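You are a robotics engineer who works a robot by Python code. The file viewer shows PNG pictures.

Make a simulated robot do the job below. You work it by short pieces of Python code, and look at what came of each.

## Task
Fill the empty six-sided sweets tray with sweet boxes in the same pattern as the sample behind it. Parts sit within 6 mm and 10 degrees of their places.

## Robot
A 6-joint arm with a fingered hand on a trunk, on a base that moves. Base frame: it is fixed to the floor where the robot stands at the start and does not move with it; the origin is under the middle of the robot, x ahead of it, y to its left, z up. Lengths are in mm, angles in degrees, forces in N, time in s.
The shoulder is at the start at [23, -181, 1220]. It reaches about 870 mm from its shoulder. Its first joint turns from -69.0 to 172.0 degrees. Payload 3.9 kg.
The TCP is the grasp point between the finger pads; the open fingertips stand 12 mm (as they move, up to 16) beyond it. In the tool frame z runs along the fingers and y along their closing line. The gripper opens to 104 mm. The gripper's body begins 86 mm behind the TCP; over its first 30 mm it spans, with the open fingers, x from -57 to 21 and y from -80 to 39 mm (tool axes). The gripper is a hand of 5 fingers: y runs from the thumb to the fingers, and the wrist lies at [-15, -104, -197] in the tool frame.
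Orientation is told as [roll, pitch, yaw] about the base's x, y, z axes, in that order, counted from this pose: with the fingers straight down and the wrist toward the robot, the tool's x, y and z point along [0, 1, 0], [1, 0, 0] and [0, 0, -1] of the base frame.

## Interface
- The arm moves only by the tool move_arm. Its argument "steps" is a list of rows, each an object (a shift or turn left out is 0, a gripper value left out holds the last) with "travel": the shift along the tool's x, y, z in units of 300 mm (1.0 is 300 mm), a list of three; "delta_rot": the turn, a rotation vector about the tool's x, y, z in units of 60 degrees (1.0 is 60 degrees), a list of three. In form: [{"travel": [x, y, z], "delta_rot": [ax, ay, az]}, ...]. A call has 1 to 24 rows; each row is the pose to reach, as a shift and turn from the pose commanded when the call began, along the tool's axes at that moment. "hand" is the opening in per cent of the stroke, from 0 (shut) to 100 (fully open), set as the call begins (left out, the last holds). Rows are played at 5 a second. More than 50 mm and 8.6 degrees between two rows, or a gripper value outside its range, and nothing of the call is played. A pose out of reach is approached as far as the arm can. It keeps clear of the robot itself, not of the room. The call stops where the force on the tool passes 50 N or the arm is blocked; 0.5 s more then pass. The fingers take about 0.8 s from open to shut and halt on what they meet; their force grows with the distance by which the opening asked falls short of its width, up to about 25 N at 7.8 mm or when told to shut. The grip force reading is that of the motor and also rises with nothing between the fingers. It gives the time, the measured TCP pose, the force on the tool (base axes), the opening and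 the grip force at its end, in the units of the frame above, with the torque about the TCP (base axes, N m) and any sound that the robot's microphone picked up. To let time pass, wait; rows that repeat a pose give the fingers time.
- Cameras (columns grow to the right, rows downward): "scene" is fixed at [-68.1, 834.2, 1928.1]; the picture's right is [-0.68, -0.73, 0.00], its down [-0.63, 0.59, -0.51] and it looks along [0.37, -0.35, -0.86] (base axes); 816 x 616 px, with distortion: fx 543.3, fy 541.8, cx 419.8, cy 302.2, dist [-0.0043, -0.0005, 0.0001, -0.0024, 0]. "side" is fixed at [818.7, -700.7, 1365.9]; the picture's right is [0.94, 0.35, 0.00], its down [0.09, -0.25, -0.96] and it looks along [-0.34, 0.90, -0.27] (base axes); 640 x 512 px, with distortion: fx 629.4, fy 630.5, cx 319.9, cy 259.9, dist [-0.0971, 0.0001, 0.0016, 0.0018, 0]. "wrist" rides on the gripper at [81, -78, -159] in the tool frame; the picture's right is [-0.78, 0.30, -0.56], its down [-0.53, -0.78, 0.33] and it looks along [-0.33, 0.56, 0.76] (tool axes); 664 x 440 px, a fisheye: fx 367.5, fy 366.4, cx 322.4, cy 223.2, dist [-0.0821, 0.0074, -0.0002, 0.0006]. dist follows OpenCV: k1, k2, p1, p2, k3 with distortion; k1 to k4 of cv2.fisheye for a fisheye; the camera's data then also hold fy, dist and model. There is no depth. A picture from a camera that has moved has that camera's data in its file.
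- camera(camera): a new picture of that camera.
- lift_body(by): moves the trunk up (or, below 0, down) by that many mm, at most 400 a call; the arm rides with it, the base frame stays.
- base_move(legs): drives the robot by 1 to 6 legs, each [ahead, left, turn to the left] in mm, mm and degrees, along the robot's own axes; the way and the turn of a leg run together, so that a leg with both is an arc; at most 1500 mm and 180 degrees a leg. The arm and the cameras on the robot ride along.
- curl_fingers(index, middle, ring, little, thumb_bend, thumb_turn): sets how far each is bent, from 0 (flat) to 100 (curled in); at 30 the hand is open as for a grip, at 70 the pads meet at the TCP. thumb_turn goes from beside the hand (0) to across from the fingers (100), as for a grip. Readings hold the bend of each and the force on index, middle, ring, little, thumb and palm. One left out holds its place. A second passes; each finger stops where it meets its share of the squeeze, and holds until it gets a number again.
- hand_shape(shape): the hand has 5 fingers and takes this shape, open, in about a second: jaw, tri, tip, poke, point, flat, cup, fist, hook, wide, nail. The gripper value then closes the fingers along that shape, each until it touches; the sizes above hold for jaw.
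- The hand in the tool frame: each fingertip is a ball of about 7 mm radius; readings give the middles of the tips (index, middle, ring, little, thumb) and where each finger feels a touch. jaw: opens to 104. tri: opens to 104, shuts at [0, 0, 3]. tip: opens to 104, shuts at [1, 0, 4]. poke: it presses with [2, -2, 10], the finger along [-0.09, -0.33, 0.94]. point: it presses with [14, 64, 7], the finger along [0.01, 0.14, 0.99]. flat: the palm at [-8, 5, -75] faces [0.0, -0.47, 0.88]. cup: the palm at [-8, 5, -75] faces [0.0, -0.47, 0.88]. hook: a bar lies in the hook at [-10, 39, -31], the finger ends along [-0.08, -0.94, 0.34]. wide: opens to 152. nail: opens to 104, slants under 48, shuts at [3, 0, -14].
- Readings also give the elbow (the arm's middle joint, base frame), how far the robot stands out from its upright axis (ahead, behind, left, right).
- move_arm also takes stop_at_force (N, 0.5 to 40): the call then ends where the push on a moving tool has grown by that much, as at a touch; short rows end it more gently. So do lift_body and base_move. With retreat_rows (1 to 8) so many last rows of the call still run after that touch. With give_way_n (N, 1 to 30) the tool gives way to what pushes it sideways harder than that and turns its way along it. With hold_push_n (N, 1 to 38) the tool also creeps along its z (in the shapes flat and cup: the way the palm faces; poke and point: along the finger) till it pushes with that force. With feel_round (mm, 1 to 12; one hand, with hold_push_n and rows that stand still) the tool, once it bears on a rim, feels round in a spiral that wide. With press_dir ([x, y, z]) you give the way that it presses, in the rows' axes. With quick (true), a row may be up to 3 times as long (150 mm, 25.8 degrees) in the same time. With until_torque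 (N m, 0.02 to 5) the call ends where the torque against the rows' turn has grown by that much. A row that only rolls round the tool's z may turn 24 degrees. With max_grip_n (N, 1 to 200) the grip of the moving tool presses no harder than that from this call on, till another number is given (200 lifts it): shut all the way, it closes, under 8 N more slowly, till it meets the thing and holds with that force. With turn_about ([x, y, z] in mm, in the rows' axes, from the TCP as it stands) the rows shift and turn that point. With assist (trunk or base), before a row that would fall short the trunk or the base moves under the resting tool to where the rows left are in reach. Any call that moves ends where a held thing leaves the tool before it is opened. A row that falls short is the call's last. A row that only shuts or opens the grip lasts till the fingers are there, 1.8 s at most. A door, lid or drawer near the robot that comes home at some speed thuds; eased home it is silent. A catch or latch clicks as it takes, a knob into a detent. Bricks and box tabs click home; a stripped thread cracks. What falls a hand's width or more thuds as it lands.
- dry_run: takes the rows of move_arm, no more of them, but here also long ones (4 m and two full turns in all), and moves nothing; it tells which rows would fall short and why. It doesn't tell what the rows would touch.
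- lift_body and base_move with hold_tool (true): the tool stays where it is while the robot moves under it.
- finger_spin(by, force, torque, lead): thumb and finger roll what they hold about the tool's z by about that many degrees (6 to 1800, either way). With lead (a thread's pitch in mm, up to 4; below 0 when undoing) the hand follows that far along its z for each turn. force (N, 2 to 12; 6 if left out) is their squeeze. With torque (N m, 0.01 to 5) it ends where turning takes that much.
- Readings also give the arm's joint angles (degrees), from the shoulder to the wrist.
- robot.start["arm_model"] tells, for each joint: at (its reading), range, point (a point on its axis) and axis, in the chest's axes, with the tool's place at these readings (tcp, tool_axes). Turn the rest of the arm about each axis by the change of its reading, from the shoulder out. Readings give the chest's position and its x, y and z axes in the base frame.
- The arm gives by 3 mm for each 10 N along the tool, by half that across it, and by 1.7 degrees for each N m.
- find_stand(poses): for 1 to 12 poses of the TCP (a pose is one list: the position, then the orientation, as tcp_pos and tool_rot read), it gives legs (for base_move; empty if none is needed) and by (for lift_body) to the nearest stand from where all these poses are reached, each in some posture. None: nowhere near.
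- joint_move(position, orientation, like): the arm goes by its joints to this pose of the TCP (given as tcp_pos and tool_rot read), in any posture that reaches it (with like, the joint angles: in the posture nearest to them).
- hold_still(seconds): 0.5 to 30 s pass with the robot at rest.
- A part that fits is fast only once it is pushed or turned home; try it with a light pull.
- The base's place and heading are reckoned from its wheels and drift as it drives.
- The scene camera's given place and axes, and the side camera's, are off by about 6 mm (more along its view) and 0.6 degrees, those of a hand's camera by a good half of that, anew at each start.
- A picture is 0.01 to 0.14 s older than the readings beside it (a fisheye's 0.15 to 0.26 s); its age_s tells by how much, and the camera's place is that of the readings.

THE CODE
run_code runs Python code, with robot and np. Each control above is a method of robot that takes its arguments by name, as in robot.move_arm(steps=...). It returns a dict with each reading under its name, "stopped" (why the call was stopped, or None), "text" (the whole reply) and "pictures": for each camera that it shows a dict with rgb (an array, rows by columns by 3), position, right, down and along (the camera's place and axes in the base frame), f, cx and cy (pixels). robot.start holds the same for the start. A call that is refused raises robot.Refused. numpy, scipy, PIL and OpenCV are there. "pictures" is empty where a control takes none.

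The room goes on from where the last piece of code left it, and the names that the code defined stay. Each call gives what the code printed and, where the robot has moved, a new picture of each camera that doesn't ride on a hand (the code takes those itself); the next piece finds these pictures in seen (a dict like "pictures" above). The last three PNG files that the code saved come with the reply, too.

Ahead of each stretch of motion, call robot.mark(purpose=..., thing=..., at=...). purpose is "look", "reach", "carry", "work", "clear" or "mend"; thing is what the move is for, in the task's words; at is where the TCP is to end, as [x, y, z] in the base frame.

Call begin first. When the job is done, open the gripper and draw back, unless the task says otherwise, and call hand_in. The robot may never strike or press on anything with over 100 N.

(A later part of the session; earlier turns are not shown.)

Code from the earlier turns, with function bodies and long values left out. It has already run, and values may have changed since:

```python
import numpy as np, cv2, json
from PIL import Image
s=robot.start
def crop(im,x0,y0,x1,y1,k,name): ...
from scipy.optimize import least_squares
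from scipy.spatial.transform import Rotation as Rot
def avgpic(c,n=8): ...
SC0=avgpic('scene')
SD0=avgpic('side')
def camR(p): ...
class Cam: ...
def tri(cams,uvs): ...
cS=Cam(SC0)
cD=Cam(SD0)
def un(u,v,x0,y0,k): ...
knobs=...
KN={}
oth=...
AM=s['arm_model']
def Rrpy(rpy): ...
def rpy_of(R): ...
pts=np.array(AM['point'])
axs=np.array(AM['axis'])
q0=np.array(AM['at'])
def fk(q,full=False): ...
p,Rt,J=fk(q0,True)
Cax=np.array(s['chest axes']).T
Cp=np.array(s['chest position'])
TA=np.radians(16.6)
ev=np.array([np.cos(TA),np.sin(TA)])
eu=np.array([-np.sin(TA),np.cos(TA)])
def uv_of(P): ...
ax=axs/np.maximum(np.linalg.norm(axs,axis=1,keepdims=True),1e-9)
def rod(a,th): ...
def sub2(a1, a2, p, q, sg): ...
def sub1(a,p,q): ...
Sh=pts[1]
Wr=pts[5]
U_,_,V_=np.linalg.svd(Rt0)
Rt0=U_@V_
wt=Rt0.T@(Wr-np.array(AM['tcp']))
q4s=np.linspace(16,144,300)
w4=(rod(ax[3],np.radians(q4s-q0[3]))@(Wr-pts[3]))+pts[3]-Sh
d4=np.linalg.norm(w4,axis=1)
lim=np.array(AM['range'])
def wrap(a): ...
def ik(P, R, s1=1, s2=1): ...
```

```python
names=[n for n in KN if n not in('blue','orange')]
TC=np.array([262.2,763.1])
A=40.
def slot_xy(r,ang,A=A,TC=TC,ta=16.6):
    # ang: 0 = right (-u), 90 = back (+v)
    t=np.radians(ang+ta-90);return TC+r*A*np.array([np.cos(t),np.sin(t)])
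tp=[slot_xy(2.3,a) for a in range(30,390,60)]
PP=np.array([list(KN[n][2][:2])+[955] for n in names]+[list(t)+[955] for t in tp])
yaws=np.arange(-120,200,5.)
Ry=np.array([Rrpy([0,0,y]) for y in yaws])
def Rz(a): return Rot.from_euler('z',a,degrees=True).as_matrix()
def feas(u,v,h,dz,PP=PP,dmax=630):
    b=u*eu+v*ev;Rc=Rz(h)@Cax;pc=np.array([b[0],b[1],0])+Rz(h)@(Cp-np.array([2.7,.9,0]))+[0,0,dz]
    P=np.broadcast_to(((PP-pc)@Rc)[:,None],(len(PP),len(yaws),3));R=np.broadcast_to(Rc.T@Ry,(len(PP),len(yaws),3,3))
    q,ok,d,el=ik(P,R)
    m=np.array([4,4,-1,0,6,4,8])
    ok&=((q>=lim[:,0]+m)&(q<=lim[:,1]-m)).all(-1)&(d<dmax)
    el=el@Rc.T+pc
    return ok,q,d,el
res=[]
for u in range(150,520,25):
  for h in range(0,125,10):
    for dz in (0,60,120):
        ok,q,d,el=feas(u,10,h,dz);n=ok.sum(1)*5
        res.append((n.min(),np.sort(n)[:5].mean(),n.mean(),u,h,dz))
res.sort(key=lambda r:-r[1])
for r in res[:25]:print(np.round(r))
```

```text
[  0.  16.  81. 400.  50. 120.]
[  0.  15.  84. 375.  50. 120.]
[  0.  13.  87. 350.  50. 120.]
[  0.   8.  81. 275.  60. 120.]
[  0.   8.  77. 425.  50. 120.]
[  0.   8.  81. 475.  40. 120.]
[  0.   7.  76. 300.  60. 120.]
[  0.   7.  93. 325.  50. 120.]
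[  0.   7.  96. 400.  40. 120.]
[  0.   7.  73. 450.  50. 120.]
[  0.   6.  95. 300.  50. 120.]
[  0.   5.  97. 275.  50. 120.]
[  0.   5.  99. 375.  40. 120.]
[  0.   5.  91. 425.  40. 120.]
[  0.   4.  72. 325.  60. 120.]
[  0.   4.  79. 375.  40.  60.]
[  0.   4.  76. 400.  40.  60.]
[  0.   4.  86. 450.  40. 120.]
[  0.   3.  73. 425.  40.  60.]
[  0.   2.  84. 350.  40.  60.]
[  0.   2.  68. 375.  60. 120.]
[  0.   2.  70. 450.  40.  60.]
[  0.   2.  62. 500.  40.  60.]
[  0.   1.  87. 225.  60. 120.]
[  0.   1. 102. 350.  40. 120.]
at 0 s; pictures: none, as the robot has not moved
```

```python
def rng(okrow):
    out=[];st=None
    for y,o in zip(list(yaws)+[999],list(okrow)+[False]):
        if o and st is None: st=y
        if not o and st is not None: out.append((int(st),int(last)));st=None
        last=y
    return out
def feas(u,v,h,dz,PP=PP,dmax=635,s1=1,s2=1):
    b=u*eu+v*ev;Rc=Rz(h)@Cax;pc=np.array([b[0],b[1],0])+Rz(h)@(Cp-np.array([2.7,.9,0]))+[0,0,dz]
    P=np.broadcast_to(((PP-pc)@Rc)[:,None],(len(PP),len(yaws),3));R=np.broadcast_to(Rc.T@Ry,(len(PP),len(yaws),3,3))
    q,ok,d,el=ik(P,R,s1,s2)
    m=np.array([3,3,-1,0,5,3,6])
    ok&=((q>=lim[:,0]+m)&(q<=lim[:,1]-m)).all(-1)&(d<dmax)
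    el=el@Rc.T+pc
    return ok,q,d,el
for st in [(350,10,50,120),(400,10,40,120),(300,10,80,60)]:
    print(st)
    ok,q,d,el=feas(*st);ok2,q2,d2,el2=feas(*st,s1=-1)
    for i,n in enumerate(names+['t%d'%a for a in range(30,390,60)]):
        j=np.argmin(d[i])
        print(n,rng(ok[i]),rng(ok2[i]),'best yaw',yaws[j],d[i,j].round(),q[i,j].round(),el[i,j,2].round())
```

```text
(350, 10, 50, 120)
P1 [(-110, -70), (50, 50)] [(-80, -70)] best yaw -30.0 539.0 [-43.  84.  -0.  85.  35. -46. 113.] 1294.0
R1 [(-70, 40)] [(-15, 5)] best yaw -15.0 581.0 [  2.  63.  -0.  70.  33. -58.  59.] 1189.0
G1 [(-95, -70), (85, 100)] [(-100, -70)] best yaw -20.0 476.0 [-42.  82.  -0. 104.  24. -57. 117.] 1287.0
T1 [(165, 190)] [(165, 170)] best yaw -30.0 404.0 [-58.  79.  -0. 121.  11. -72. 142.] 1283.0
R2 [(-85, 65)] [(-25, 20), (30, 35)] best yaw -10.0 548.0 [  4.  58.  -0.  82.  27. -66.  61.] 1167.0
T2 [(-70, -25), (70, 100)] [(-70, -25)] best yaw -10.0 487.0 [-33.  82.  -0. 101.  30. -54.  99.] 1287.0
Y1 [(175, 195)] [(175, 195)] best yaw -25.0 371.0 [-51.  77.  -0. 129.  12. -80. 133.] 1272.0
T3 [(-55, 55)] [] best yaw 0.0 580.0 [ 27.  42.  -0.  70.  16. -70.  39.] 1130.0
Y2 [(-60, -45), (115, 155)] [(-80, -45)] best yaw -10.0 410.0 [-38.  79.  -0. 120.  19. -69. 112.] 1274.0
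G2 [(-60, 100)] [(-25, 60)] best yaw 0.0 506.0 [  7.  48.  -0.  95.  19. -76.  56.] 1122.0
W1 [(-55, 65)] [] best yaw 5.0 573.0 [ 31.  34.  -0.  73.   9. -74.  36.] 1114.0
W2 [(-40, -15), (100, 150)] [(-65, -15), (100, 100)] best yaw -5.0 409.0 [-33.  79.  -0. 120.  21. -69. 105.] 1272.0
P2 [(-70, -70), (170, 195)] [(-70, -70), (170, 195)] best yaw -15.0 332.0 [-47.  74.  -0. 137.   9. -86. 123.] 1257.0
R3 [(-70, 100)] [] best yaw 10.0 521.0 [ 22.  31.  -0.  91.   8. -81.  38.] 1083.0
T4 [(-50, 80)] [] best yaw 15.0 568.0 [ 34.  26.   0.  75.   6. -75.  28.] 1103.0
W3 [(-40, 140)] [(-15, 55), (65, 75)] best yaw 10.0 470.0 [ 12.  33.  -0. 105.   8. -86.  44.] 1069.0
G3 [(-25, 30), (80, 150)] [(-30, 30), (80, 90)] best yaw 5.0 395.0 [-11.  48.  -0. 123.  13. -86.  68.] 1118.0
Y3 [(-20, -10), (140, 170)] [(-25, -10), (140, 195)] best yaw 0.0 311.0 [-41.  72.  -0. 141.   8. -84. 107.] 1245.0
T5 [(-25, 145)] [(-15, 70), (80, 105)] best yaw 15.0 419.0 [  4.  31.  -0. 118.   7. -89.  44.] 1057.0
T6 [(-20, 150)] [(-5, 100)] best yaw 15.0 372.0 [ -3.  27.  -0. 128.   1. -93.  45.] 1043.0
P3 [(-20, 45), (105, 160)] [(5, 45), (105, 130)] best yaw 15.0 304.0 [-17.  23.  -0. 143.  -5. -96.  47.] 1043.0
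t30 [(60, 155)] [] best yaw 50.0 469.0 [ 21. -22.  -0. 105. -21. -86.  -6.] 1060.0
t90 [(60, 125)] [] best yaw 55.0 552.0 [ 36. -20.   0.  81. -17. -78.  -1.] 1098.0
t150 [(100, 120)] [] best yaw 60.0 581.0 [ 41. -28.   0.  70. -23. -73.  -0.] 1128.0
t210 [] [] best yaw 70.0 534.0 [ 27. -39.  -0.  87. -27. -76. -17.] 1118.0
t270 [] [] best yaw 70.0 449.0 [  9. -48.  -0. 110. -31. -79. -34.] 1124.0
t330 [(105, 130)] [] best yaw 60.0 413.0 [  9. -37.  -0. 119. -26. -85. -26.] 1081.0
(400, 10, 40, 120)
P1 [(-85, 30)] [(-40, 5)] best yaw -30.0 577.0 [ -6.  67.  -0.  72.  36. -56.  68.] 1210.0
R1 [(-50, 15)] [] best yaw -20.0 616.0 [ 34.  46.   0.  53.  16. -64.  39.] 1160.0
G1 [(-90, -30), (45, 75)] [(-70, -30)] best yaw -25.0 512.0 [-32.  83.  -0.  94.  35. -52.  97.] 1291.0
T1 [(-105, -95), (95, 130)] [(-120, -95)] best yaw -30.0 440.0 [-44.  81.  -0. 113.  19. -65. 122.] 1282.0
R2 [(-65, 45)] [] best yaw -10.0 581.0 [ 26.  43.  -0.  70.  17. -69.  39.] 1132.0
T2 [(-85, 80)] [(-40, 40)] best yaw -15.0 520.0 [  5.  53.  -0.  91.  22. -73.  60.] 1142.0
Y1 [(-80, -75), (110, 150)] [(-90, -75), (110, 110)] best yaw -25.0 406.0 [-41.  79.  -0. 121.  18. -72. 118.] 1274.0
T3 [(-40, 35)] [] best yaw -5.0 610.0 [ 43.  31.   0.  56.   5. -68.  30.] 1144.0
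Y2 [(-55, -15), (70, 135)] [(-80, -15), (70, 70)] best yaw -15.0 442.0 [-24.  72.  -0. 112.  24. -68.  91.] 1235.0
G2 [(-85, 80)] [] best yaw 0.0 535.0 [ 22.  36.  -0.  86.  13. -77.  37.] 1097.0
W1 [(-40, 45)] [] best yaw 5.0 600.0 [ 43.  25.   0.  62.   5. -70.  24.] 1130.0
W2 [(-45, 135)] [(-65, 60)] best yaw -5.0 438.0 [ -7.  52.  -0. 113.  18. -78.  65.] 1135.0
P2 [(-55, -45), (120, 155)] [(-60, -45), (120, 140), (155, 165)] best yaw -15.0 363.0 [-39.  76.  -0. 130.  14. -76. 111.] 1262.0
R3 [(-70, 85)] [] best yaw 10.0 545.0 [ 31.  22.  -0.  83.   5. -79.  26.] 1085.0
T4 [(-40, 60)] [] best yaw 10.0 591.0 [ 43.  17.   0.  66.  -1. -73.  23.] 1118.0
W3 [(-55, 115)] [] best yaw 10.0 493.0 [ 20.  23.  -0.  99.   5. -84.  30.] 1060.0
G3 [(-35, 135)] [(-35, 60), (70, 95)] best yaw 5.0 420.0 [  1.  35.  -0. 118.  10. -86.  47.] 1069.0
Y3 [(-25, 5), (105, 150)] [(-30, 5), (105, 120)] best yaw 0.0 336.0 [-26.  55.  -0. 136.  10. -83.  78.] 1160.0
T5 [(-40, 135)] [(5, 55), (70, 80)] best yaw 10.0 441.0 [ 12.  20.  -0. 113.   1. -90.  33.] 1039.0
T6 [(-35, 135)] [(5, 70), (85, 110)] best yaw 15.0 392.0 [  4.  19.  -0. 124.   2. -92.  31.] 1029.0
P3 [(-35, 145)] [(0, 95)] best yaw 10.0 322.0 [-10.  16.  -0. 139.  -6. -96.  36.] 1024.0
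t30 [(80, 140)] [] best yaw 45.0 468.0 [ 19. -30.  -0. 106. -25. -84. -12.] 1075.0
t90 [(85, 125)] [] best yaw 50.0 549.0 [ 34. -28.   0.  82. -22. -77.  -6.] 1105.0
t150 [] [] best yaw 60.0 573.0 [ 36. -35.   0.  73. -24. -73. -10.] 1131.0
t210 [] [] best yaw 65.0 521.0 [ 19. -49.  -0.  91. -33. -74. -26.] 1140.0
t270 [] [] best yaw 65.0 437.0 [  1. -60.  -0. 113. -35. -74. -47.] 1172.0
t330 [] [] best yaw 55.0 407.0 [  5. -46.  -0. 121. -29. -82. -35.] 1111.0
(300, 10, 80, 60)
P1 [] [] best yaw -35.0 496.0 [ 229.   83.   -0.   98.  -36.  -47. -116.] 1287.0
R1 [] [] best yaw -20.0 528.0 [ -97.   84.   -0.   89.  -10.  -35. -164.] 1257.0
G1 [] [] best yaw -30.0 426.0 [-114.   80.   -0.  116.  -18.  -61. -148.] 1279.0
T1 [] [] best yaw -40.0 359.0 [-128.   76.   -0.  131.  -25.  -72. -138.] 1310.0
R2 [(-120, -120)] [(-120, -120)] best yaw -15.0 489.0 [-70.  82.  -0. 100.  16. -51. 157.] 1239.0
T2 [] [] best yaw -15.0 428.0 [-83.  80.  -0. 116.   0. -63. 174.] 1246.0
Y1 [] [] best yaw -30.0 318.0 [-114.   72.   -0.  140.  -20.  -82. -161.] 1298.0
T3 [(-90, -80)] [(-85, -80)] best yaw -5.0 516.0 [-43.  83.  -0.  92.  33. -55. 120.] 1232.0
Y2 [] [] best yaw -15.0 348.0 [-86.  75.  -0. 134.  -5. -81. 172.] 1248.0
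G2 [(150, 150)] [] best yaw -5.0 439.0 [-46.  81.  -0. 113.  24. -71. 134.] 1222.0
W1 [(-70, -55)] [(-80, -55)] best yaw 5.0 505.0 [-33.  83.  -0.  96.  35. -58. 107.] 1230.0
W2 [] [] best yaw -10.0 341.0 [-64.  75.  -0. 135.   8. -87. 153.] 1218.0
P2 [] [] best yaw -20.0 268.0 [-93.  70.  -0. 144. -10. -89. 175.] 1262.0
R3 [(-60, -60), (135, 150)] [(-105, -60)] best yaw 10.0 449.0 [-31.  81.  -0. 111.  29. -70. 110.] 1221.0
T4 [(-45, -30), (105, 115)] [(-70, -30)] best yaw 10.0 496.0 [-25.  83.  -0.  98.  37. -63.  99.] 1229.0
W3 [(175, 190)] [(175, 195)] best yaw 10.0 395.0 [-34.  78.  -0. 123.  23. -80. 117.] 1209.0
G3 [] [] best yaw 5.0 320.0 [-49.  73.  -0. 139.  10. -92. 132.] 1196.0
Y3 [] [] best yaw -5.0 236.0 [-66.  70.  -0. 144.   1. -94. 148.] 1212.0
T5 [] [(-120, -110)] best yaw 10.0 342.0 [-35.  75.  -0. 135.  19. -91. 120.] 1193.0
T6 [] [] best yaw 15.0 293.0 [-40.  70.  -0. 144.  12. -96. 117.] 1177.0
P3 [] [] best yaw 15.0 221.0 [-51.  70.  -0. 144.   4. -91. 123.] 1190.0
t30 [(25, 165)] [(45, 150)] best yaw 55.0 393.0 [  14.   19.   -0.  124.    3. -102.   28.] 979.0
t90 [(0, 170)] [(85, 85), (95, 125)] best yaw 55.0 478.0 [ 29.  13.  -0. 103.  -2. -95.  22.] 1005.0
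t150 [(-10, 160)] [] best yaw 65.0 512.0 [ 37.   2.   0.  94.  -7. -91.  12.] 1022.0
t210 [(30, 170)] [] best yaw 75.0 468.0 [ 30.  -9.  -0. 106. -12. -96.   1.] 1003.0
t270 [(65, 150)] [] best yaw 75.0 381.0 [  17.  -15.   -0.  127.  -17. -102.   -6.] 977.0
t330 [(15, 165)] [(70, 125), (135, 165)] best yaw 65.0 338.0 [   9.    2.   -0.  136.   -8. -106.   11.] 955.0
at 0 s; pictures: none, as the robot has not moved
```

```python
for q4 in (50,70,90,110,130):
    o=[]
    for q2 in (-21,0,60,70,80):
        q=q0.copy();q[3]=q4;q[1]=q2;_,_,J=fk(q,True);w=J[5][0]-Sh;o.append(round(w[1]))
    print(q4,np.linalg.norm(w).round(),o)
def feas2(u,v,h,dz,PP=PP,dmax=625,q2max=70):
    ok,q,d,el=feas(u,v,h,dz,PP,dmax);ok&=(q[...,1]<q2max)&(q[...,3]<140)&(el[...,2]>1010)
    return ok,q,d,el
def longest(ok):
    best=np.zeros(len(ok));cur=np.zeros(len(ok))
    for j in range(ok.shape[1]):
        cur=(cur+1)*ok[:,j];best=np.maximum(best,cur)
    return best*5
res=[]
for v in (10,-40,-90):
 for u in range(150,540,30):
  for h in range(20,100,5):
    for dz in (60,125):
        ok,q,d,el=feas2(u,v,h,dz);n=longest(ok)
        res.append((n[21:].min(),(n[:21]>=40).sum(),(n[:21]>=15).sum(),u,v,h,dz))
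for th in (30,60,90):
    rr=sorted([r for r in res if r[0]>=th],key=lambda r:(-r[1],-r[2]))
    print(th)
    for r in rr[:8]:print(np.round(r))
```

```text
50 621.0 [164, -47, -526, -561, -579]
70 581.0 [136, -47, -457, -487, -501]
90 524.0 [101, -47, -371, -393, -403]
110 451.0 [62, -46, -277, -292, -297]
130 365.0 [25, -46, -188, -194, -195]
30
[ 30.  14.  21. 330. -40.  55. 125.]
[ 35.  14.  18. 300. -40.  60. 125.]
[ 30.  13.  17. 390. -40.  50. 125.]
[ 45.  13.  15. 390. -90.  50. 125.]
[ 50.  12.  20. 360. -40.  55. 125.]
[ 55.  12.  17. 330. -40.  60. 125.]
[ 70.  12.  17. 360. -40.  60. 125.]
[ 30.  12.  16. 420. -40.  50. 125.]
60
[ 70.  12.  17. 360. -40.  60. 125.]
[ 60.  12.  15. 420. -90.  50. 125.]
[ 70.  11.  16. 300. -40.  65. 125.]
[ 75.  11.  15. 450. -90.  50. 125.]
[ 70.  11.  14. 390. -90.  55. 125.]
[ 85.  10.  14. 420. -90.  55. 125.]
[ 90.  10.  13. 450. -90.  55. 125.]
[ 85.   9.  14. 330. -40.  65. 125.]
90
[ 90.  10.  13. 450. -90.  55. 125.]
[ 95.   8.  14. 300. -40.  70. 125.]
[ 90.   8.  12. 360. -40.  65. 125.]
[105.   7.  12. 330. -40.  70. 125.]
[ 90.   7.  11. 390. -40.  65. 125.]
[ 90.   7.  10. 510. -90.  50. 125.]
[100.   6.  13. 390. -90.  60. 125.]
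[110.   6.  12. 420. -90.  60. 125.]
at 0 s; pictures: none, as the robot has not moved
```

```python
from scipy.ndimage import map_coordinates, gaussian_filter
S3=np.sqrt(3)
def base_poly(k,a):
    if k=='G': P=np.array([[np.cos(t),np.sin(t)] for t in np.radians(np.arange(0,360,60))])
    elif k=='T': P=np.array([[np.cos(t),np.sin(t)] for t in np.radians([0,120,240])])/S3
    elif k in'RYb': P=np.array([[S3/2,0],[0,.5],[-S3/2,0],[0,-.5]])
    else:
        c=S3/2*4/9;P=np.array([[-c,-1],[S3/2-c,-.5],[S3/2-c,.5],[-c,1]])  # +x points to the short side
    return P*a
def inset(P,g):
    n=len(P);E=np.roll(P,-1,0)-P;N=np.stack([E[:,1],-E[:,0]],1);N/=np.linalg.norm(N,axis=1,keepdims=True);d=(N*P).sum(1)-g
    return np.array([np.linalg.solve(N[[i-1,i]],d[[i-1,i]]) for i in range(n)])
SYM={'G':60,'T':120,'R':180,'Y':180,'b':180,'P':360,'W':360,'o':360}
def R2(a): a=np.radians(a);return np.array([[np.cos(a),-np.sin(a)],[np.sin(a),np.cos(a)]])
def poly(k,x,y,th,a=40.,g=.5): return inset(base_poly(k,a),g)@R2(th).T+[x,y]
def hit_prism(C,P,pl,z0,z1,eps=0.6):
    # does segment C->P pass through the convex prism?
    D=P-C;L=np.linalg.norm(D,axis=1);E=np.roll(pl,-1,0)-pl;N=np.stack([E[:,1],-E[:,0],0*E[:,0]],1);N/=np.linalg.norm(N,axis=1,keepdims=True)
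    d=(N[:,:2]*pl).sum(1);N=np.vstack([N,[0,0,1],[0,0,-1]]);d=np.r_[d,z1,-z0]
    den=D@N.T;num=d-N@C
    with np.errstate(divide='ignore',invalid='ignore'): t=num/den
    tin=np.where(den<0,t,-np.inf).max(1);tout=np.where(den>0,t,np.inf).min(1)
    return (tin<tout)&(tin<1-eps/L)&(tout>0)
def circ(x,y,r,n=12): t=np.linspace(0,2*np.pi,n,endpoint=False);return np.stack([x+r*np.cos(t),y+r*np.sin(t)],1)
def prof(img,uv,nrm,w,st=.25,tw=(-1,0,1)):
    o=np.arange(-w,w+1e-6,st);tg=np.stack([-nrm[:,1],nrm[:,0]],1)
    pp=uv[:,None,None]+o[None,:,None,None]*nrm[:,None,None]+np.array(tw,float)[None,None,:,None]*tg[:,None,None]
    v=cv2.remap(img,pp[...,0].reshape(len(uv),-1).astype(np.float32),pp[...,1].reshape(len(uv),-1).astype(np.float32),cv2.INTER_CUBIC,borderMode=cv2.BORDER_REPLICATE)
    return o,v.reshape(len(uv),len(o),len(tw),-1).mean(2)
def edge_off(img,uv,nrm,w,sig=None):
    o,v=prof(img,uv,nrm,w+1.)
    g=np.linalg.norm(v[:,4:]-v[:,:-4],axis=2);o=o[2:-2]
    pk=np.zeros_like(g,bool);pk[:,1:-1]=(g[:,1:-1]>=g[:,:-2])&(g[:,1:-1]>g[:,2:])
    sc_=np.where(pk,g*np.exp(-.5*(o/(sig or w))**2),0);j=np.clip(sc_.argmax(1),1,len(o)-2);i=np.arange(len(j))
    a,b,c=g[i,j-1],g[i,j],g[i,j+1];d=np.clip(.5*(a-c)/np.minimum(a-2*b+c,-1e-6),-1,1)
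    return o[j]+d*.25,np.where(sc_.max(1)>0,b,0)
def piece_edges(pl,z0,z1,C,step=3.,mar=2.5,kinds='tvb'):
    # samples: (vertex i, vertex j, fraction, z fraction, vertical?)
    out=[];n=len(pl);E=np.roll(pl,-1,0)-pl;N=np.stack([E[:,1],-E[:,0]],1);front=((C[:2]-pl)*N).sum(1)>0
    for i in range(n):
        L=np.linalg.norm(E[i]);fs=np.linspace(mar/L,1-mar/L,max(2,int(L/step)))
        for f in fs:
            if 't' in kinds: out.append((i,(i+1)%n,f,1,0))
            if front[i] and 'b' in kinds: out.append((i,(i+1)%n,f,0,0))
        if 'v' in kinds and front[i]!=front[i-1]:
            for f in np.linspace(.15,.85,5): out.append((i,i,0,f,1))
    return np.array(out)
def samp_pts(S,pl,z0,z1):
    i=S[:,0].astype(int);j=S[:,1].astype(int);xy=pl[i]+(pl[j]-pl[i])*S[:,2:3];P=np.c_[xy,z0+(z1-z0)*S[:,3]]
    T=np.c_[pl[j]-pl[i],S[:,4]];return P,T/np.linalg.norm(T,axis=1,keepdims=True)
def pn(cam,P,T):
    uv=cam.proj(P);t=cam.proj(P+.5*T)-uv;t/=np.linalg.norm(t,axis=1,keepdims=True);return uv,np.stack([t[:,1],-t[:,0]],1)
PC={}
for n,(ua,ub,P) in KN.items():
    k=n[0];best=[]
    c=cS.onz(ua,952.)
    for th in np.arange(0,SYM[k],3.):
        pl=poly(k,c[0],c[1],th);S=piece_edges(pl,919,944,cS.t,kinds='tb');Pp,T=samp_pts(S,pl,919,944);uv,nr=pn(cS,Pp,T)
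        o,g=edge_off(SC0['rgbf'],uv,nr,1.);best.append((np.sqrt(g).mean(),th))
    PC[n]=np.array([c[0],c[1],max(best)[1]])
def overlay(img,cam,lines,box,k,name,col=(0,255,255)):
    x0,y0,x1,y1=box;c=cv2.resize(img[y0:y1,x0:x1],None,fx=k,fy=k,interpolation=cv2.INTER_CUBIC).copy()
    for L in lines:
        Q=np.concatenate([np.linspace(L[i],L[i+1],12) for i in range(len(L)-1)]);uv=(cam.proj(Q)-[x0,y0]+.5)*k-.5
        cv2.polylines(c,[np.round(uv*16).astype(np.int32)],False,col,1,cv2.LINE_AA,4)
    if name: Image.fromarray(c).save(name)
    return c
def loop(pl,z): return np.c_[np.vstack([pl,pl[:1]]),np.full(len(pl)+1,z)]
L=[loop(poly(n[0],*PC[n]),944) for n in PC]
overlay(SC0['rgb'],cS,L,(290,100,550,320),5,'a.png');overlay(SD0['rgb'],cD,L,(230,280,550,460),4,'b.png');
```

```text
at 0 s; pictures: a.png, b.png
```

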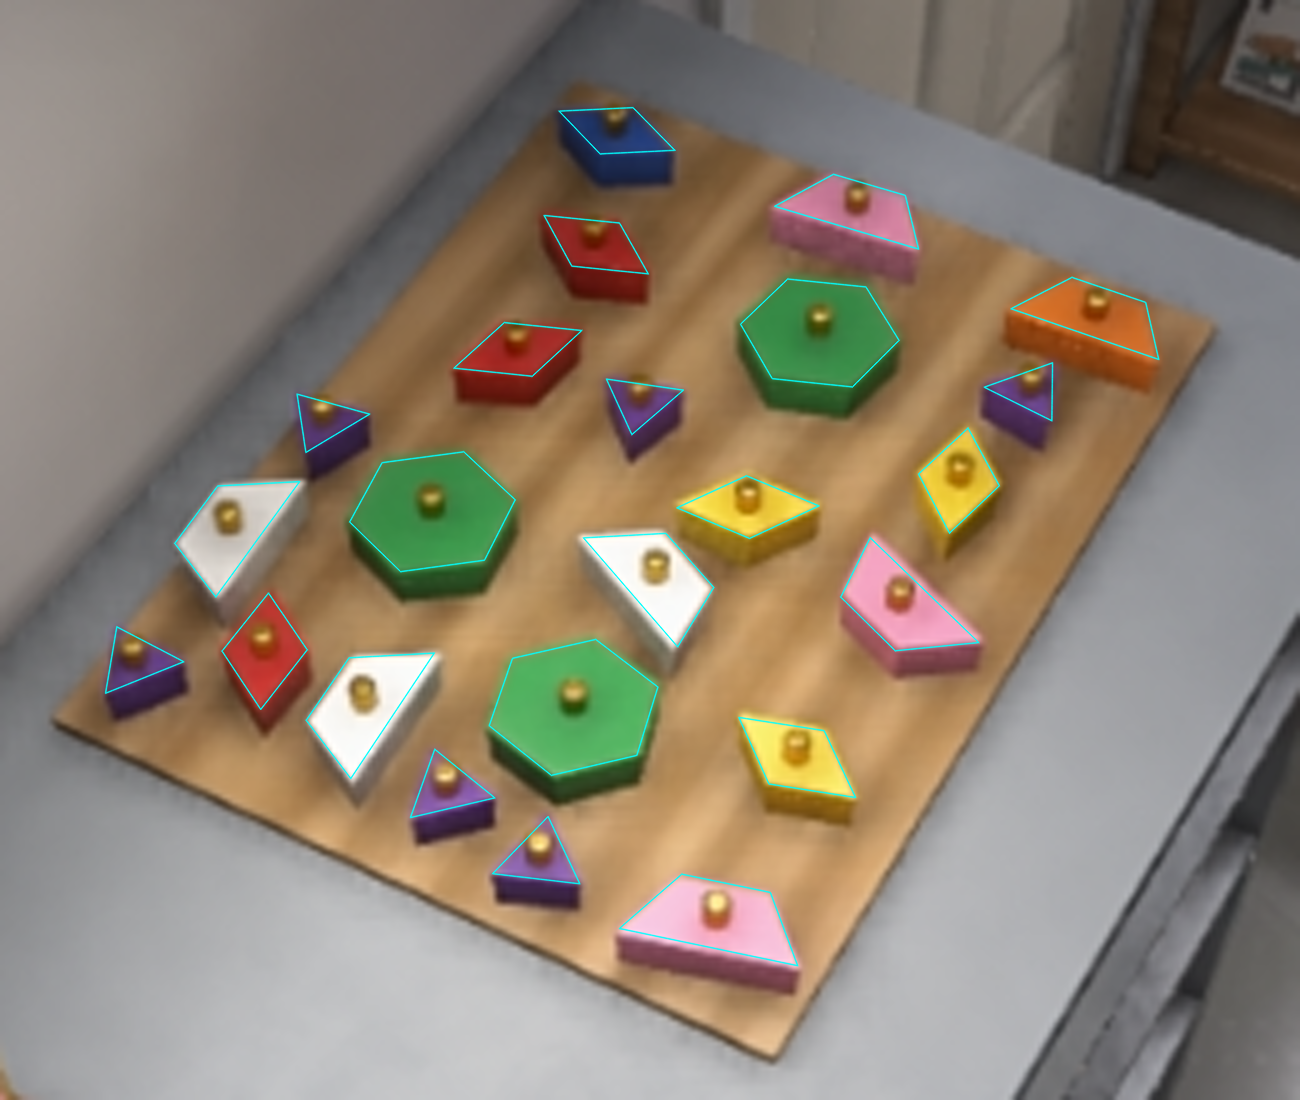

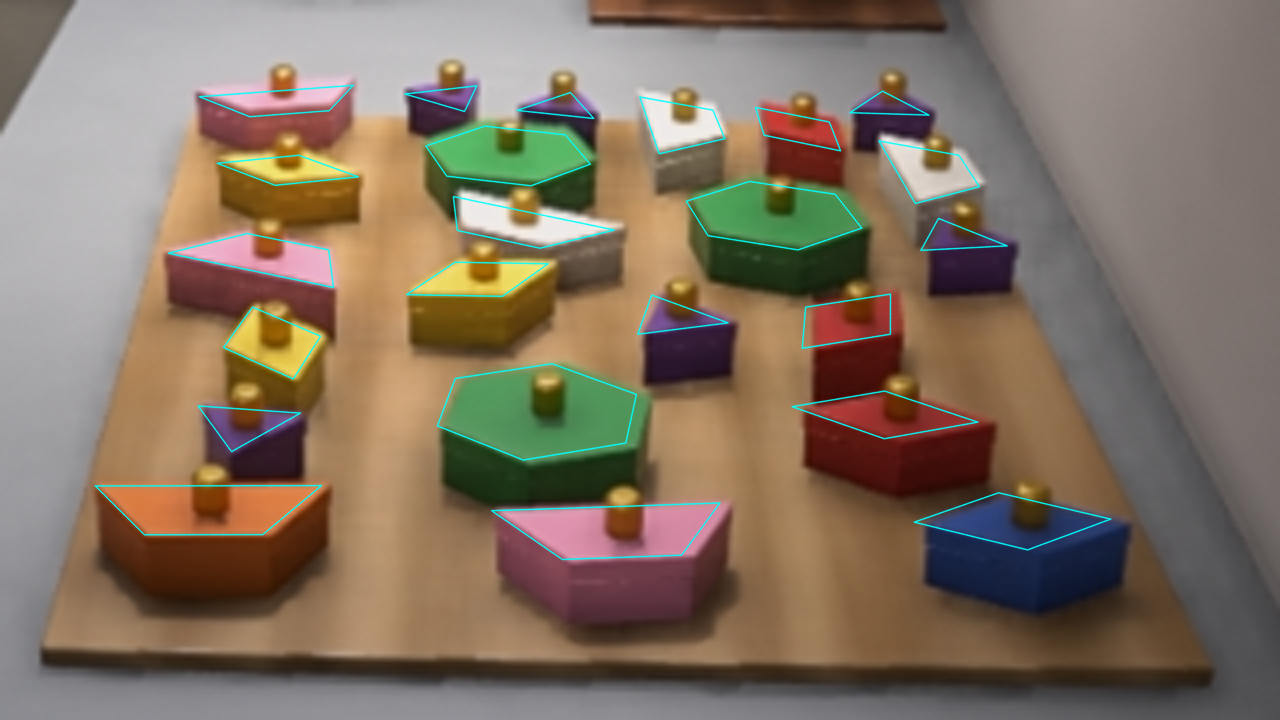

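```python
def hexp(x,y,th,ap): return base_poly('G',ap*2/S3)@R2(th).T+[x,y]
class Fit:
    """edge bundle fit. par: dict name->value ; free: dict name->prior sigma (None = no prior)"""
    def __init__(s,par): s.par=dict(par)
    def solve(s,free,resf,prior=None,loss='soft_l1',fs=.25):
        ks=list(free);x0=np.array([s.par[k] for k in ks],float);pr=prior or {}
        mu=np.array([pr.get(k,s.par[k]) for k in ks],float);sg=np.array([free[k] or 1e3 for k in ks],float)
        def F(x):
            p=dict(s.par);p.update(zip(ks,x));return resf(p)
        x=x0.copy()
        for it in range(4):
            r=F(x);J=np.stack([(F(x+.01*np.eye(len(x))[i])-r)/.01 for i in range(len(x))],1) if it in(0,2) else J
            dx=np.zeros(len(x))
            for _ in range(6):
                rr=r+J@dx;w=1/(1+(rr/(2*fs))**2)/fs**2/3
                H=J.T@(J*w[:,None])+np.diag(1/sg**2);dx=-np.linalg.solve(H,J.T@(w*r)+(x-mu)/sg**2)
            x=x+dx
            if np.abs(dx).max()<.01: break
        s.par.update(zip(ks,x));s.sd=dict(zip(ks,np.sqrt(np.diag(np.linalg.inv(H)))));s.r=F(x);return s.par
par={'a':40.,'g':.5,'zb':919.,'h':25.,'tx':262.,'ty':763.,'tth':16.6-90,'tap':106.,'tw':5.,'zr':940.,'zt':915.,'zf':920.}
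for n in PC: par[n+'x'],par[n+'y'],par[n+'t']=PC[n]
for c in'SD':
    for i in range(6): par[c+str(i)]=0.
def getcam(p,c): return {'S':cS,'D':cD}[c].adj([p[c+str(i)] for i in range(6)])
def objgeo(p,n):
    if n=='rin': return hexp(p['tx'],p['ty'],p['tth'],p['tap']),p['zf'],p['zr']
    if n=='rout': return hexp(p['tx'],p['ty'],p['tth'],p['tap']+p['tw']),p['zt'],p['zr']
    return poly(n[0],p[n+'x'],p[n+'y'],p[n+'t'],p['a'],p['g']),p['zb'],p['zb']+p['h']
def collect(p,cam,img,objs,w,gmin=12,step=3.):
    occ=[(n,)+objgeo(p,n) for n in PC]+[('k',circ(p[n+'x'],p[n+'y'],8.5),p['zb']+p['h'],p['zb']+p['h']+17) for n in PC]
    out=[]
    for n in objs:
        pl,z0,z1=objgeo(p,n);S=piece_edges(pl,z0,z1,cam.t,step=step,kinds='t' if n=='rin' else 'tvb');P,T=samp_pts(S,pl,z0,z1)
        vis=np.ones(len(P),bool)
        for m,a,b,c in occ:
            if m!=n: vis&=~hit_prism(cam.t,P,a,b,c)
        uv,nr=pn(cam,P,T);o,g=edge_off(img,uv,nr,w);vis&=g>gmin
        if vis.sum(): out.append((n,S[vis],(uv+o[:,None]*nr)[vis],nr[vis]))
    return out
F0=Fit(par);pri=dict(par)
free={n+k:None for n in PC for k in'xyt'};free.update({c+str(i):(.45 if i<3 else 5 if i<5 else 8) for c in'SD' for i in range(6)})
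free.update({'zb':None,'h':None,'a':None,'g':1.,'tx':None,'ty':None,'tth':None,'tap':None,'tw':1.,'zr':None,'zt':None})
def kres(p):
    r=[]
    for c,j in(('S',0),('D',1)):
        P=np.array([[p[n+'x'],p[n+'y'],p['zb']+p['h']+8] for n in PC]);r.append((getcam(p,c).proj(P)-np.array([KN[n][j] for n in PC])).ravel())
    return np.concatenate(r)
F0.solve({k:v for k,v in free.items() if k[:-1] in PC and k[-1]!='t' or k[0] in'SD' and len(k)==2 or k=='zb'},kres,pri)
print(np.std(F0.r))
for it,w in enumerate((2,1.5,1.2,1.)):
    obs={c:collect(F0.par,getcam(F0.par,c),im['rgbf'],list(PC)+['rin','rout'],w) for c,im in(('S',SC0),('D',SD0))}
    def resf(p):
        r=[];G={n:objgeo(p,n) for n in list(PC)+['rin','rout']}
        for c in obs:
            cam=getcam(p,c);P=np.concatenate([samp_pts(S,*G[n])[0] for n,S,_,_ in obs[c]])
            r.append(((cam.proj(P)-np.concatenate([o[2] for o in obs[c]]))*np.concatenate([o[3] for o in obs[c]])).sum(1))
        return np.concatenate(r)
    p=F0.solve(free,resf,pri);print(len(F0.r),np.median(np.abs(F0.r)))
print({k:(round(p[k],2),round(F0.sd[k],2)) for k in free if k[:-1] not in PC})
for n in PC: print(n,np.round([p[n+k] for k in'xyt'],1),end='; ')
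L=[loop(objgeo(p,n)[0],objgeo(p,n)[2]) for n in list(PC)+['rin','rout']]
overlay(SC0['rgb'],getcam(p,'S'),L,(240,365,410,525),6,'a.png');overlay(SD0['rgb'],getcam(p,'D'),L,(230,230,550,460),4,'b.png');
```

```text
0.0878056273763163
4617 0.16878117021785394
4971 0.16055473810476284
4943 0.1580031740477364
4918 0.15655893929084702
{'S0': (np.float64(0.23), np.float64(0.05)), 'S1': (np.float64(-0.15), np.float64(0.1)), 'S2': (np.float64(0.49), np.float64(0.17)), 'S3': (np.float64(-1.2), np.float64(4.6)), 'S4': (np.float64(-3.63), np.float64(4.51)), 'S5': (np.float64(-7.01), np.float64(6.41)), 'D0': (np.float64(0.19), np.float64(0.02)), 'D1': (np.float64(-0.03), np.float64(0.18)), 'D2': (np.float64(0.35), np.float64(0.06)), 'D3': (np.float64(-1.85), np.float64(4.57)), 'D4': (np.float64(3.77), np.float64(4.43)), 'D5': (np.float64(5.43), np.float64(6.94)), 'zb': (np.float64(916.95), np.float64(4.7)), 'h': (np.float64(22.96), np.float64(0.13)), 'a': (np.float64(41.72), np.float64(0.24)), 'g': (np.float64(0.64), np.float64(0.05)), 'tx': (np.float64(259.0), np.float64(4.58)), 'ty': (np.float64(765.43), np.float64(5.08)), 'tth': (np.float64(-72.92), np.float64(0.2)), 'tap': (np.float64(108.26), np.float64(0.58)), 'tw': (np.float64(3.84), np.float64(0.08)), 'zr': (np.float64(930.58), np.float64(4.68)), 'zt': (np.float64(906.67), np.float64(4.74))}
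blue [765.1  81.5  19.7]; P1 [638.1  30.5 294.7]; orange [504.8  -4.7 291.5]; R1 [711.9 144.9  10.4]; G1 [590.8 103.1  37.4]; T1 [492.6  54.4  38.6]; R2 [683.1 222.8  72.1]; T2 [616.8 201.4   4.4]; Y1 [475.8 122.  126. ]; T3 [711.  324.1 118.6]; Y2 [532.4 208.3  47.5]; G2 [631.4 322.1  55.3]; W1 [686.7 398.7  21.3]; W2 [530.4 272.7 260.7]; P2 [441.5 195.8  84.1]; R3 [620.  432.9 136.4]; T4 [654.9 481.3 106.9]; W3 [563.6 418.2  20.4]; G3 [499.8 349.8   5.4]; Y3 [411.4 294.5   3.8]; T5 [504.2 422.5  94.3]; T6 [448.2 416.2  69.3]; P3 [371.9 382.8 304.5];
at 0 s; pictures: a.png, b.png
```

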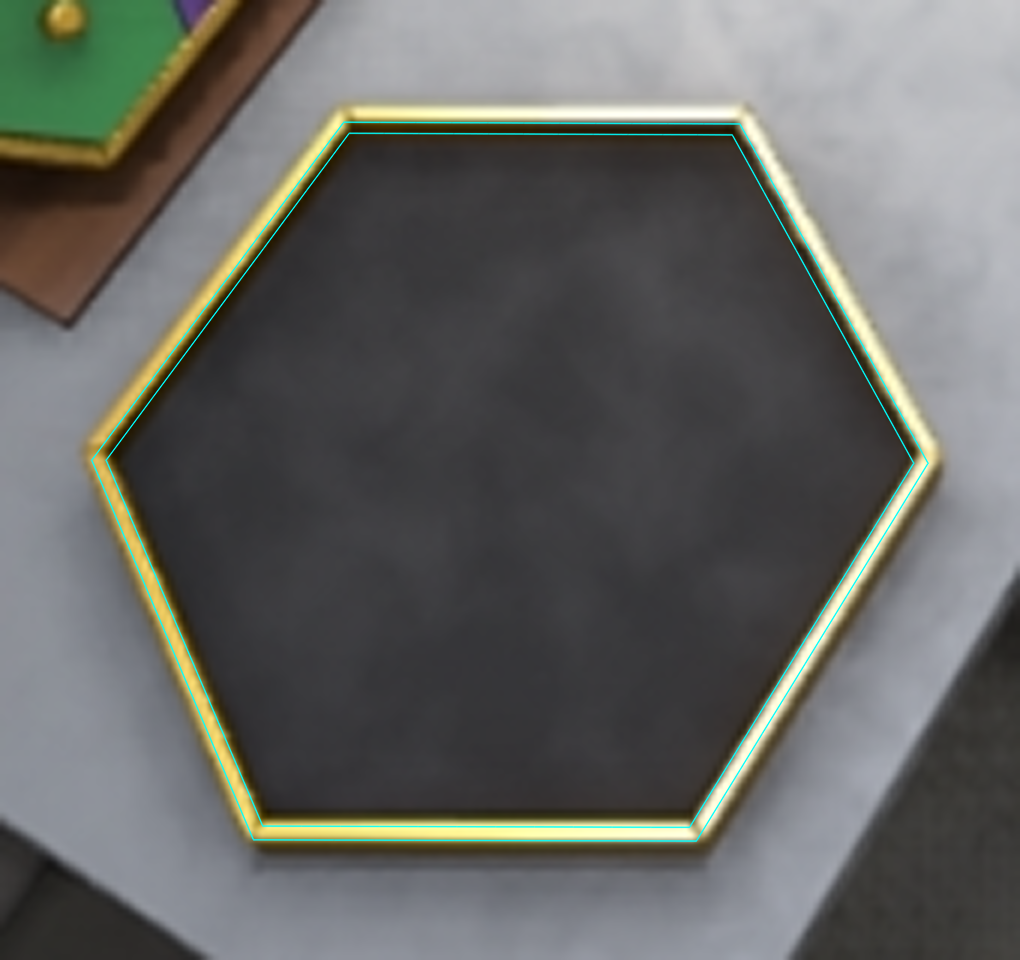

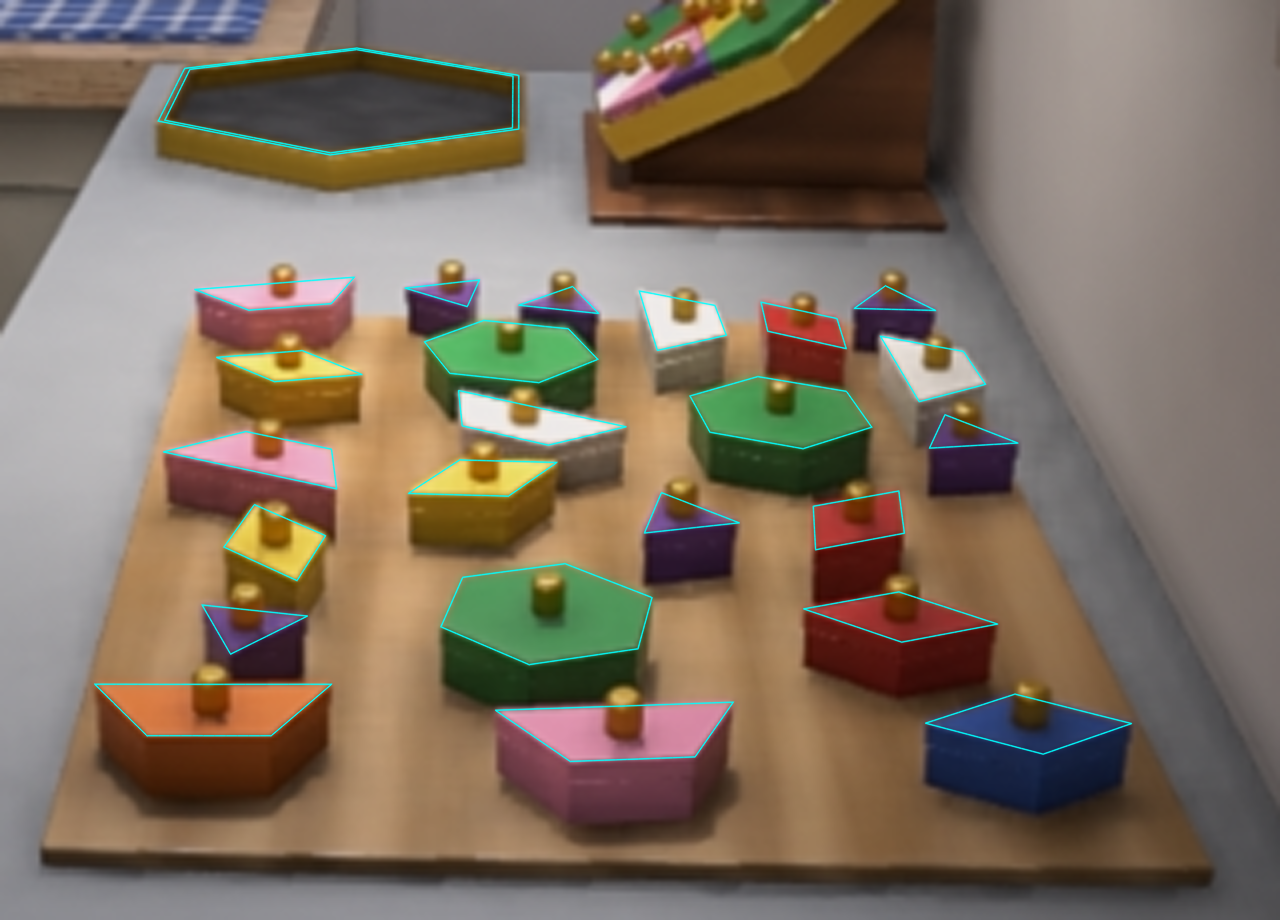

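```python
P0=dict(F0.par);cS1=getcam(P0,'S');cD1=getcam(P0,'D')
def e_(a): return np.array([np.cos(np.radians(a)),np.sin(np.radians(a))])
SL={}
for b in(0,120,240): SL['G%d'%b]=(2*e_(b),0.)
for f in(30,150,270): SL['R%d'%f]=(S3/2*e_(f),float(f))
for f in(90,210,330): SL['Y%d'%f]=(S3/2*e_(f),float(f))
for f in range(30,360,60): SL['T%d'%f]=(4/S3*e_(f),f+180.)
for b in(60,180,300):
    SL['P%d'%b]=(2*e_(b)+S3*2/9*e_(b+90),b+90.);SL['W%d'%b]=(2*e_(b)+S3*2/9*e_(b-90),b-90.)
sk={'G0':(736,321),'G120':(279,471),'G240':(664,768),'R30':(585,407),'R150':(452,559),'R270':(658,592),'Y90':(469,443),'Y210':(545,632),'Y330':(675,480),
'T30':(616,221),'T90':(309,316),'T150':(248,632),'T210':(514,829),'T270':(808,711),'T330':(851,415),'P60':(408,287),'W60':(522,252),'P180':(432,767),'W180':(332,693),'P300':(838,508),'W300':(822,617)}
skd={'G0':(980,282),'G120':(1103,116),'G240':(803,305),'T90':(1166,98),'T150':(1041,126),'T210':(848,252),'T270':(760,361),'T330':(870,350),'W300':(793,361),'P60':(1142,133),'W60':(1113,176),'T30':(1085,210)}
def sampT(x): return Rot.from_euler('xz',[x[3],x[4]],degrees=True).as_matrix()
def sres(x):
    R=sampT(x);f=lambda n:R@np.r_[SL[n][0]*x[5],0]+x[:3]
    return np.r_[np.ravel([cS1.proj(f(n))-un(*sk[n],140,240,6) for n in sk]),np.ravel([cD1.proj(f(n))-un(*skd[n],255,185,6) for n in skd])]
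r=least_squares(sres,[490,780,1020,35,-73,41.7]);XS=r.x;print(r.x.round(2),np.std(r.fun),uv_of(r.x))
for n in('T270','G240','W300','P300','T90'): Pk=sampT(XS)@np.r_[SL[n][0]*XS[5],0]+XS[:3];print(n,uv_of(Pk).round(),Pk[2].round())
# rectified sample
g=np.linspace(-140,140,840);X,Y=np.meshgrid(g,-g);Q=np.stack([X,Y,0*X-8],-1)@sampT(XS).T+XS[:3];uv=cS1.proj(Q).astype(np.float32)
Image.fromarray(cv2.remap(SC0['rgb'],uv[...,0],uv[...,1],cv2.INTER_CUBIC)).save('a.png')
def tres(x):
    H=hexp(x[0],x[1],x[2],x[3]);Pq=np.c_[H,np.full(6,x[4])];o=['t1','t6','t5','t4','t3','t2']
    return np.r_[(cS1.proj(Pq)-[oth[n][0] for n in o]).ravel(),(cD1.proj(Pq)-[oth[n][1] for n in o]).ravel()]
r=least_squares(tres,[260,763,-73,110,935]);print(r.x.round(2),np.std(r.fun),uv_of(r.x));TR0=r.x
```

```text
[ 513.81  763.12 1033.12   35.15  -73.03   41.92] 0.3826916432113601 [584.52350283 710.41185436]
T270 [584. 631.] 977.0
G240 [626. 651.] 991.0
W300 [556. 645.] 987.0
P300 [528. 658.] 996.0
T90 [585. 790.] 1089.0
[260.66 763.11 -72.91 112.01 930.71] 0.3944865414761847 [656.83588793 467.80534513]
at 0 s; pictures: a.png
```

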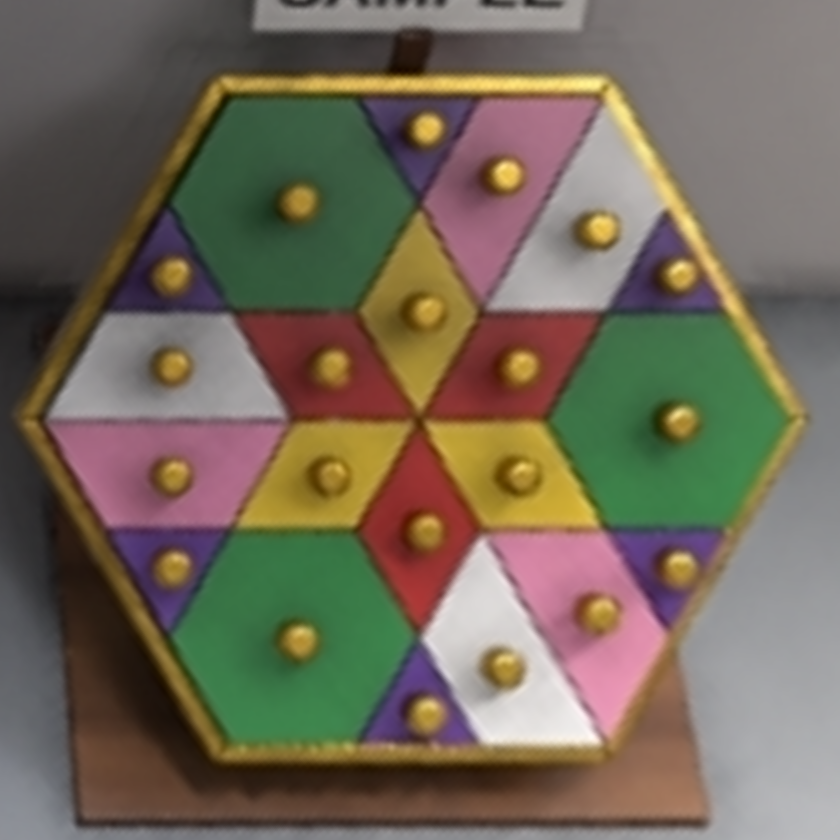

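```python
from scipy.optimize import linprog
def base_poly(k,a):
    if k=='G': P=np.array([[np.cos(t),np.sin(t)] for t in np.radians(np.arange(0,360,60))])
    elif k=='T': P=np.array([[np.cos(t),np.sin(t)] for t in np.radians([0,120,240])])/S3
    elif k in'RYb': P=np.array([[S3/2,0],[0,.5],[-S3/2,0],[0,-.5]])
    else:
        c=S3/4;P=np.array([[-c,-1],[S3/2-c,-.5],[S3/2-c,.5],[-c,1]])  # origin at the knob, +x to the short side
    return P*a
for n in PC:
    if n[0] in'PWo':
        d=(S3/4-S3*2/9)*41.7*e_(P0[n+'t']);P0[n+'x']+=d[0];P0[n+'y']+=d[1]
for b in(60,180,300):
    SL['P%d'%b]=(2*e_(b)+S3/4*e_(b+90),b+90.);SL['W%d'%b]=(2*e_(b)+S3/4*e_(b-90),b-90.)
A=42.
SN=list(SL)
def cell(n,g=0.): return poly(n[0],*(SL[n][0]*A),SL[n][1],A,g)
def normals(pl):
    E=np.roll(pl,-1,0)-pl;N=np.stack([E[:,1],-E[:,0]],1);return N/np.linalg.norm(N,axis=1,keepdims=True)
def contacts(g,tap):
    # list of (i,j,normal from i to j,point,gap)
    C=[]
    for ii,i in enumerate(SN):
        Pi=cell(i);Qi=cell(i,g)
        for a in range(30,390,60):
            nn=e_(a)
            for v,q in zip(Pi,Qi):
                if abs(v@nn-3*A*S3/2)<1e-6: C.append((i,'rim',nn,q,tap-q@nn))
        for j in SN[ii+1:]:
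            Pj=cell(j);Qj=cell(j,g)
            sh=[v for v in Pi if np.linalg.norm(Pj-v,axis=1).min()<1e-6]
            if len(sh)>=2:
                t=sh[1]-sh[0];t/=np.linalg.norm(t);nn=np.array([t[1],-t[0]]);nn*=np.sign(nn@(Pj.mean(0)-Pi.mean(0)))
                for v in sh: C.append((i,j,nn,v,2*g))
            elif len(sh)==1:
                b=max(((Qj@e_(a)).min()-(Qi@e_(a)).max(),a) for a in range(0,360,30));C.append((i,j,e_(b[1]),sh[0],b[0]))
    return C
def order_lp(order,C,fin=.15,mx=4.,cap=None,wts=None):
    idx={n:k for k,n in enumerate(order)};N=len(order);nv=N*6+1;Aa=[];b=[]
    # vars per piece: final dx,dy,dth ; entry dx,dy ; margin
    def add(row,n,nn,pt,sg,entry):
        k=idx[n]*6;r=pt-SL[n][0]*A
        row[k+(3 if entry else 0):k+(5 if entry else 2)]+=sg*nn;row[k+2]+=sg*np.radians(1)*(r[0]*nn[1]-r[1]*nn[0])
    for i,j,nn,pt,gap in C:
        late=i if j=='rim' or idx[i]>idx[j] else j
        for entry in(0,1):
            row=np.zeros(nv);add(row,i,nn,pt,1,entry and late==i)
            if j!='rim': add(row,j,nn,pt,-1,entry and late==j)
            if entry: row[idx[late]*6+5]=1
            Aa.append(row);b.append(gap-(0 if entry else fin))
    for k in range(N):
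        row=np.zeros(nv);row[-1]=1;row[k*6+5]=-1;Aa.append(row);b.append(0)
    c=np.zeros(nv);c[-1]=-1;c[5:-1:6]=-.1
    bd=[(-3,3),(-3,3),(-.01,.01),(-mx,mx),(-mx,mx),(0,cap or 1.8)]*N+[(0,None)]
    r=linprog(c,A_ub=np.array(Aa),b_ub=b,bounds=bd,method='highs');return -r.fun,r.x
C=contacts(.5,109.6);print(len(C))
import time,random
t0=time.time();out=[]
for a in range(0,61,10):
    o=sorted(SN,key=lambda n:-(SL[n][0]@e_(120+a+.3)));v,x=order_lp(o,C);out.append((v,o));print(a,round(v,2),x[-1].round(2),x[5:-1:6].round(1))
print(time.time()-t0)
v,o=max(out);random.seed(0)
while time.time()-t0<40:
    o2=list(o);n=o2.pop(random.randrange(21));o2.insert(random.randrange(21),n);v2,x=order_lp(o2,C)
    if v2>=v-1e-6+0.01*np.log(random.random()): v,o=v2,o2
v,x=order_lp(o,C);print(v,x[-1])
for k,n in enumerate(o): print(n,x[k*6:k*6+6].round(1))
```

```text
135
0 4.78 1.2 [1.8 1.8 1.8 1.8 1.8 1.8 1.7 1.2 1.7 1.8 1.8 1.8 1.8 1.8 1.8 1.2 1.2 1.8
 1.8 1.8 1.8]
10 4.86 1.2 [1.8 1.8 1.8 1.8 1.8 1.8 1.8 1.8 1.8 1.8 1.8 1.8 1.8 1.8 1.2 1.8 1.2 1.8
 1.8 1.8 1.8]
20 5.58 1.8 [1.8 1.8 1.8 1.8 1.8 1.8 1.8 1.8 1.8 1.8 1.8 1.8 1.8 1.8 1.8 1.8 1.8 1.8
 1.8 1.8 1.8]
30 5.13 1.45 [1.8 1.8 1.8 1.8 1.8 1.8 1.8 1.8 1.8 1.8 1.8 1.8 1.8 1.5 1.8 1.8 1.8 1.5
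 1.8 1.5 1.8]
40 5.13 1.45 [1.8 1.8 1.8 1.8 1.8 1.8 1.8 1.8 1.8 1.8 1.8 1.8 1.8 1.8 1.5 1.8 1.5 1.8
 1.5 1.8 1.8]
50 5.13 1.45 [1.8 1.8 1.8 1.8 1.8 1.8 1.8 1.8 1.8 1.8 1.8 1.8 1.8 1.8 1.8 1.5 1.5 1.5
 1.8 1.8 1.8]
60 5.13 1.45 [1.8 1.8 1.8 1.8 1.8 1.8 1.8 1.8 1.8 1.8 1.8 1.8 1.8 1.8 1.8 1.5 1.5 1.5
 1.8 1.8 1.8]
0.09598398208618164
5.579999999999999 1.8
T30 [-0.1 -0.3 -0.  -4.  -4.   1.8]
P180 [-1.2  0.6 -0.   4.  -4.   1.8]
W180 [-1.1 -0.2 -0.   4.   4.   1.8]
T330 [-0.2 -1.9 -0.  -4.   4.   1.8]
G0 [ 0.4 -0.9 -0.  -4.  -1.1  1.8]
T150 [-1.6 -1.1  0.   4.   4.   1.8]
P300 [ 0.3 -1.1 -0.  -4.   0.3  1.8]
W300 [ 1.1 -0.7 -0.  -4.   0.8  1.8]
G120 [-1.  -0.1 -0.   4.  -2.4  1.8]
W60 [ 0.8 -0.3 -0.  -4.  -2.7  1.8]
T210 [-1.8  1.5 -0.   4.  -4.   1.8]
T90 [-1.4 -1.1 -0.   4.  -4.   1.8]
T270 [ 0.4 -0.8 -0.  -4.   0.8  1.8]
G240 [-0.5 -0.8  0.   0.5  0.8  1.8]
Y210 [-2.1 -1.7  0.   4.  -0.   1.8]
P60 [-0.8  0.8 -0.  -0.4 -0.8  1.8]
R150 [-1.7 -0.9 -0.   4.  -0.9  1.8]
Y90 [-2.4 -0.8 -0.  -0.7 -1.1  1.8]
R30 [-1.5  0.5 -0.  -1.6 -2.9  1.8]
Y330 [ 2.  -1.9 -0.  -1.4 -0.3  1.8]
R270 [-0.4 -2.7  0.   0.3 -0.6  1.8]
at 0 s; pictures: none, as the robot has not moved
```

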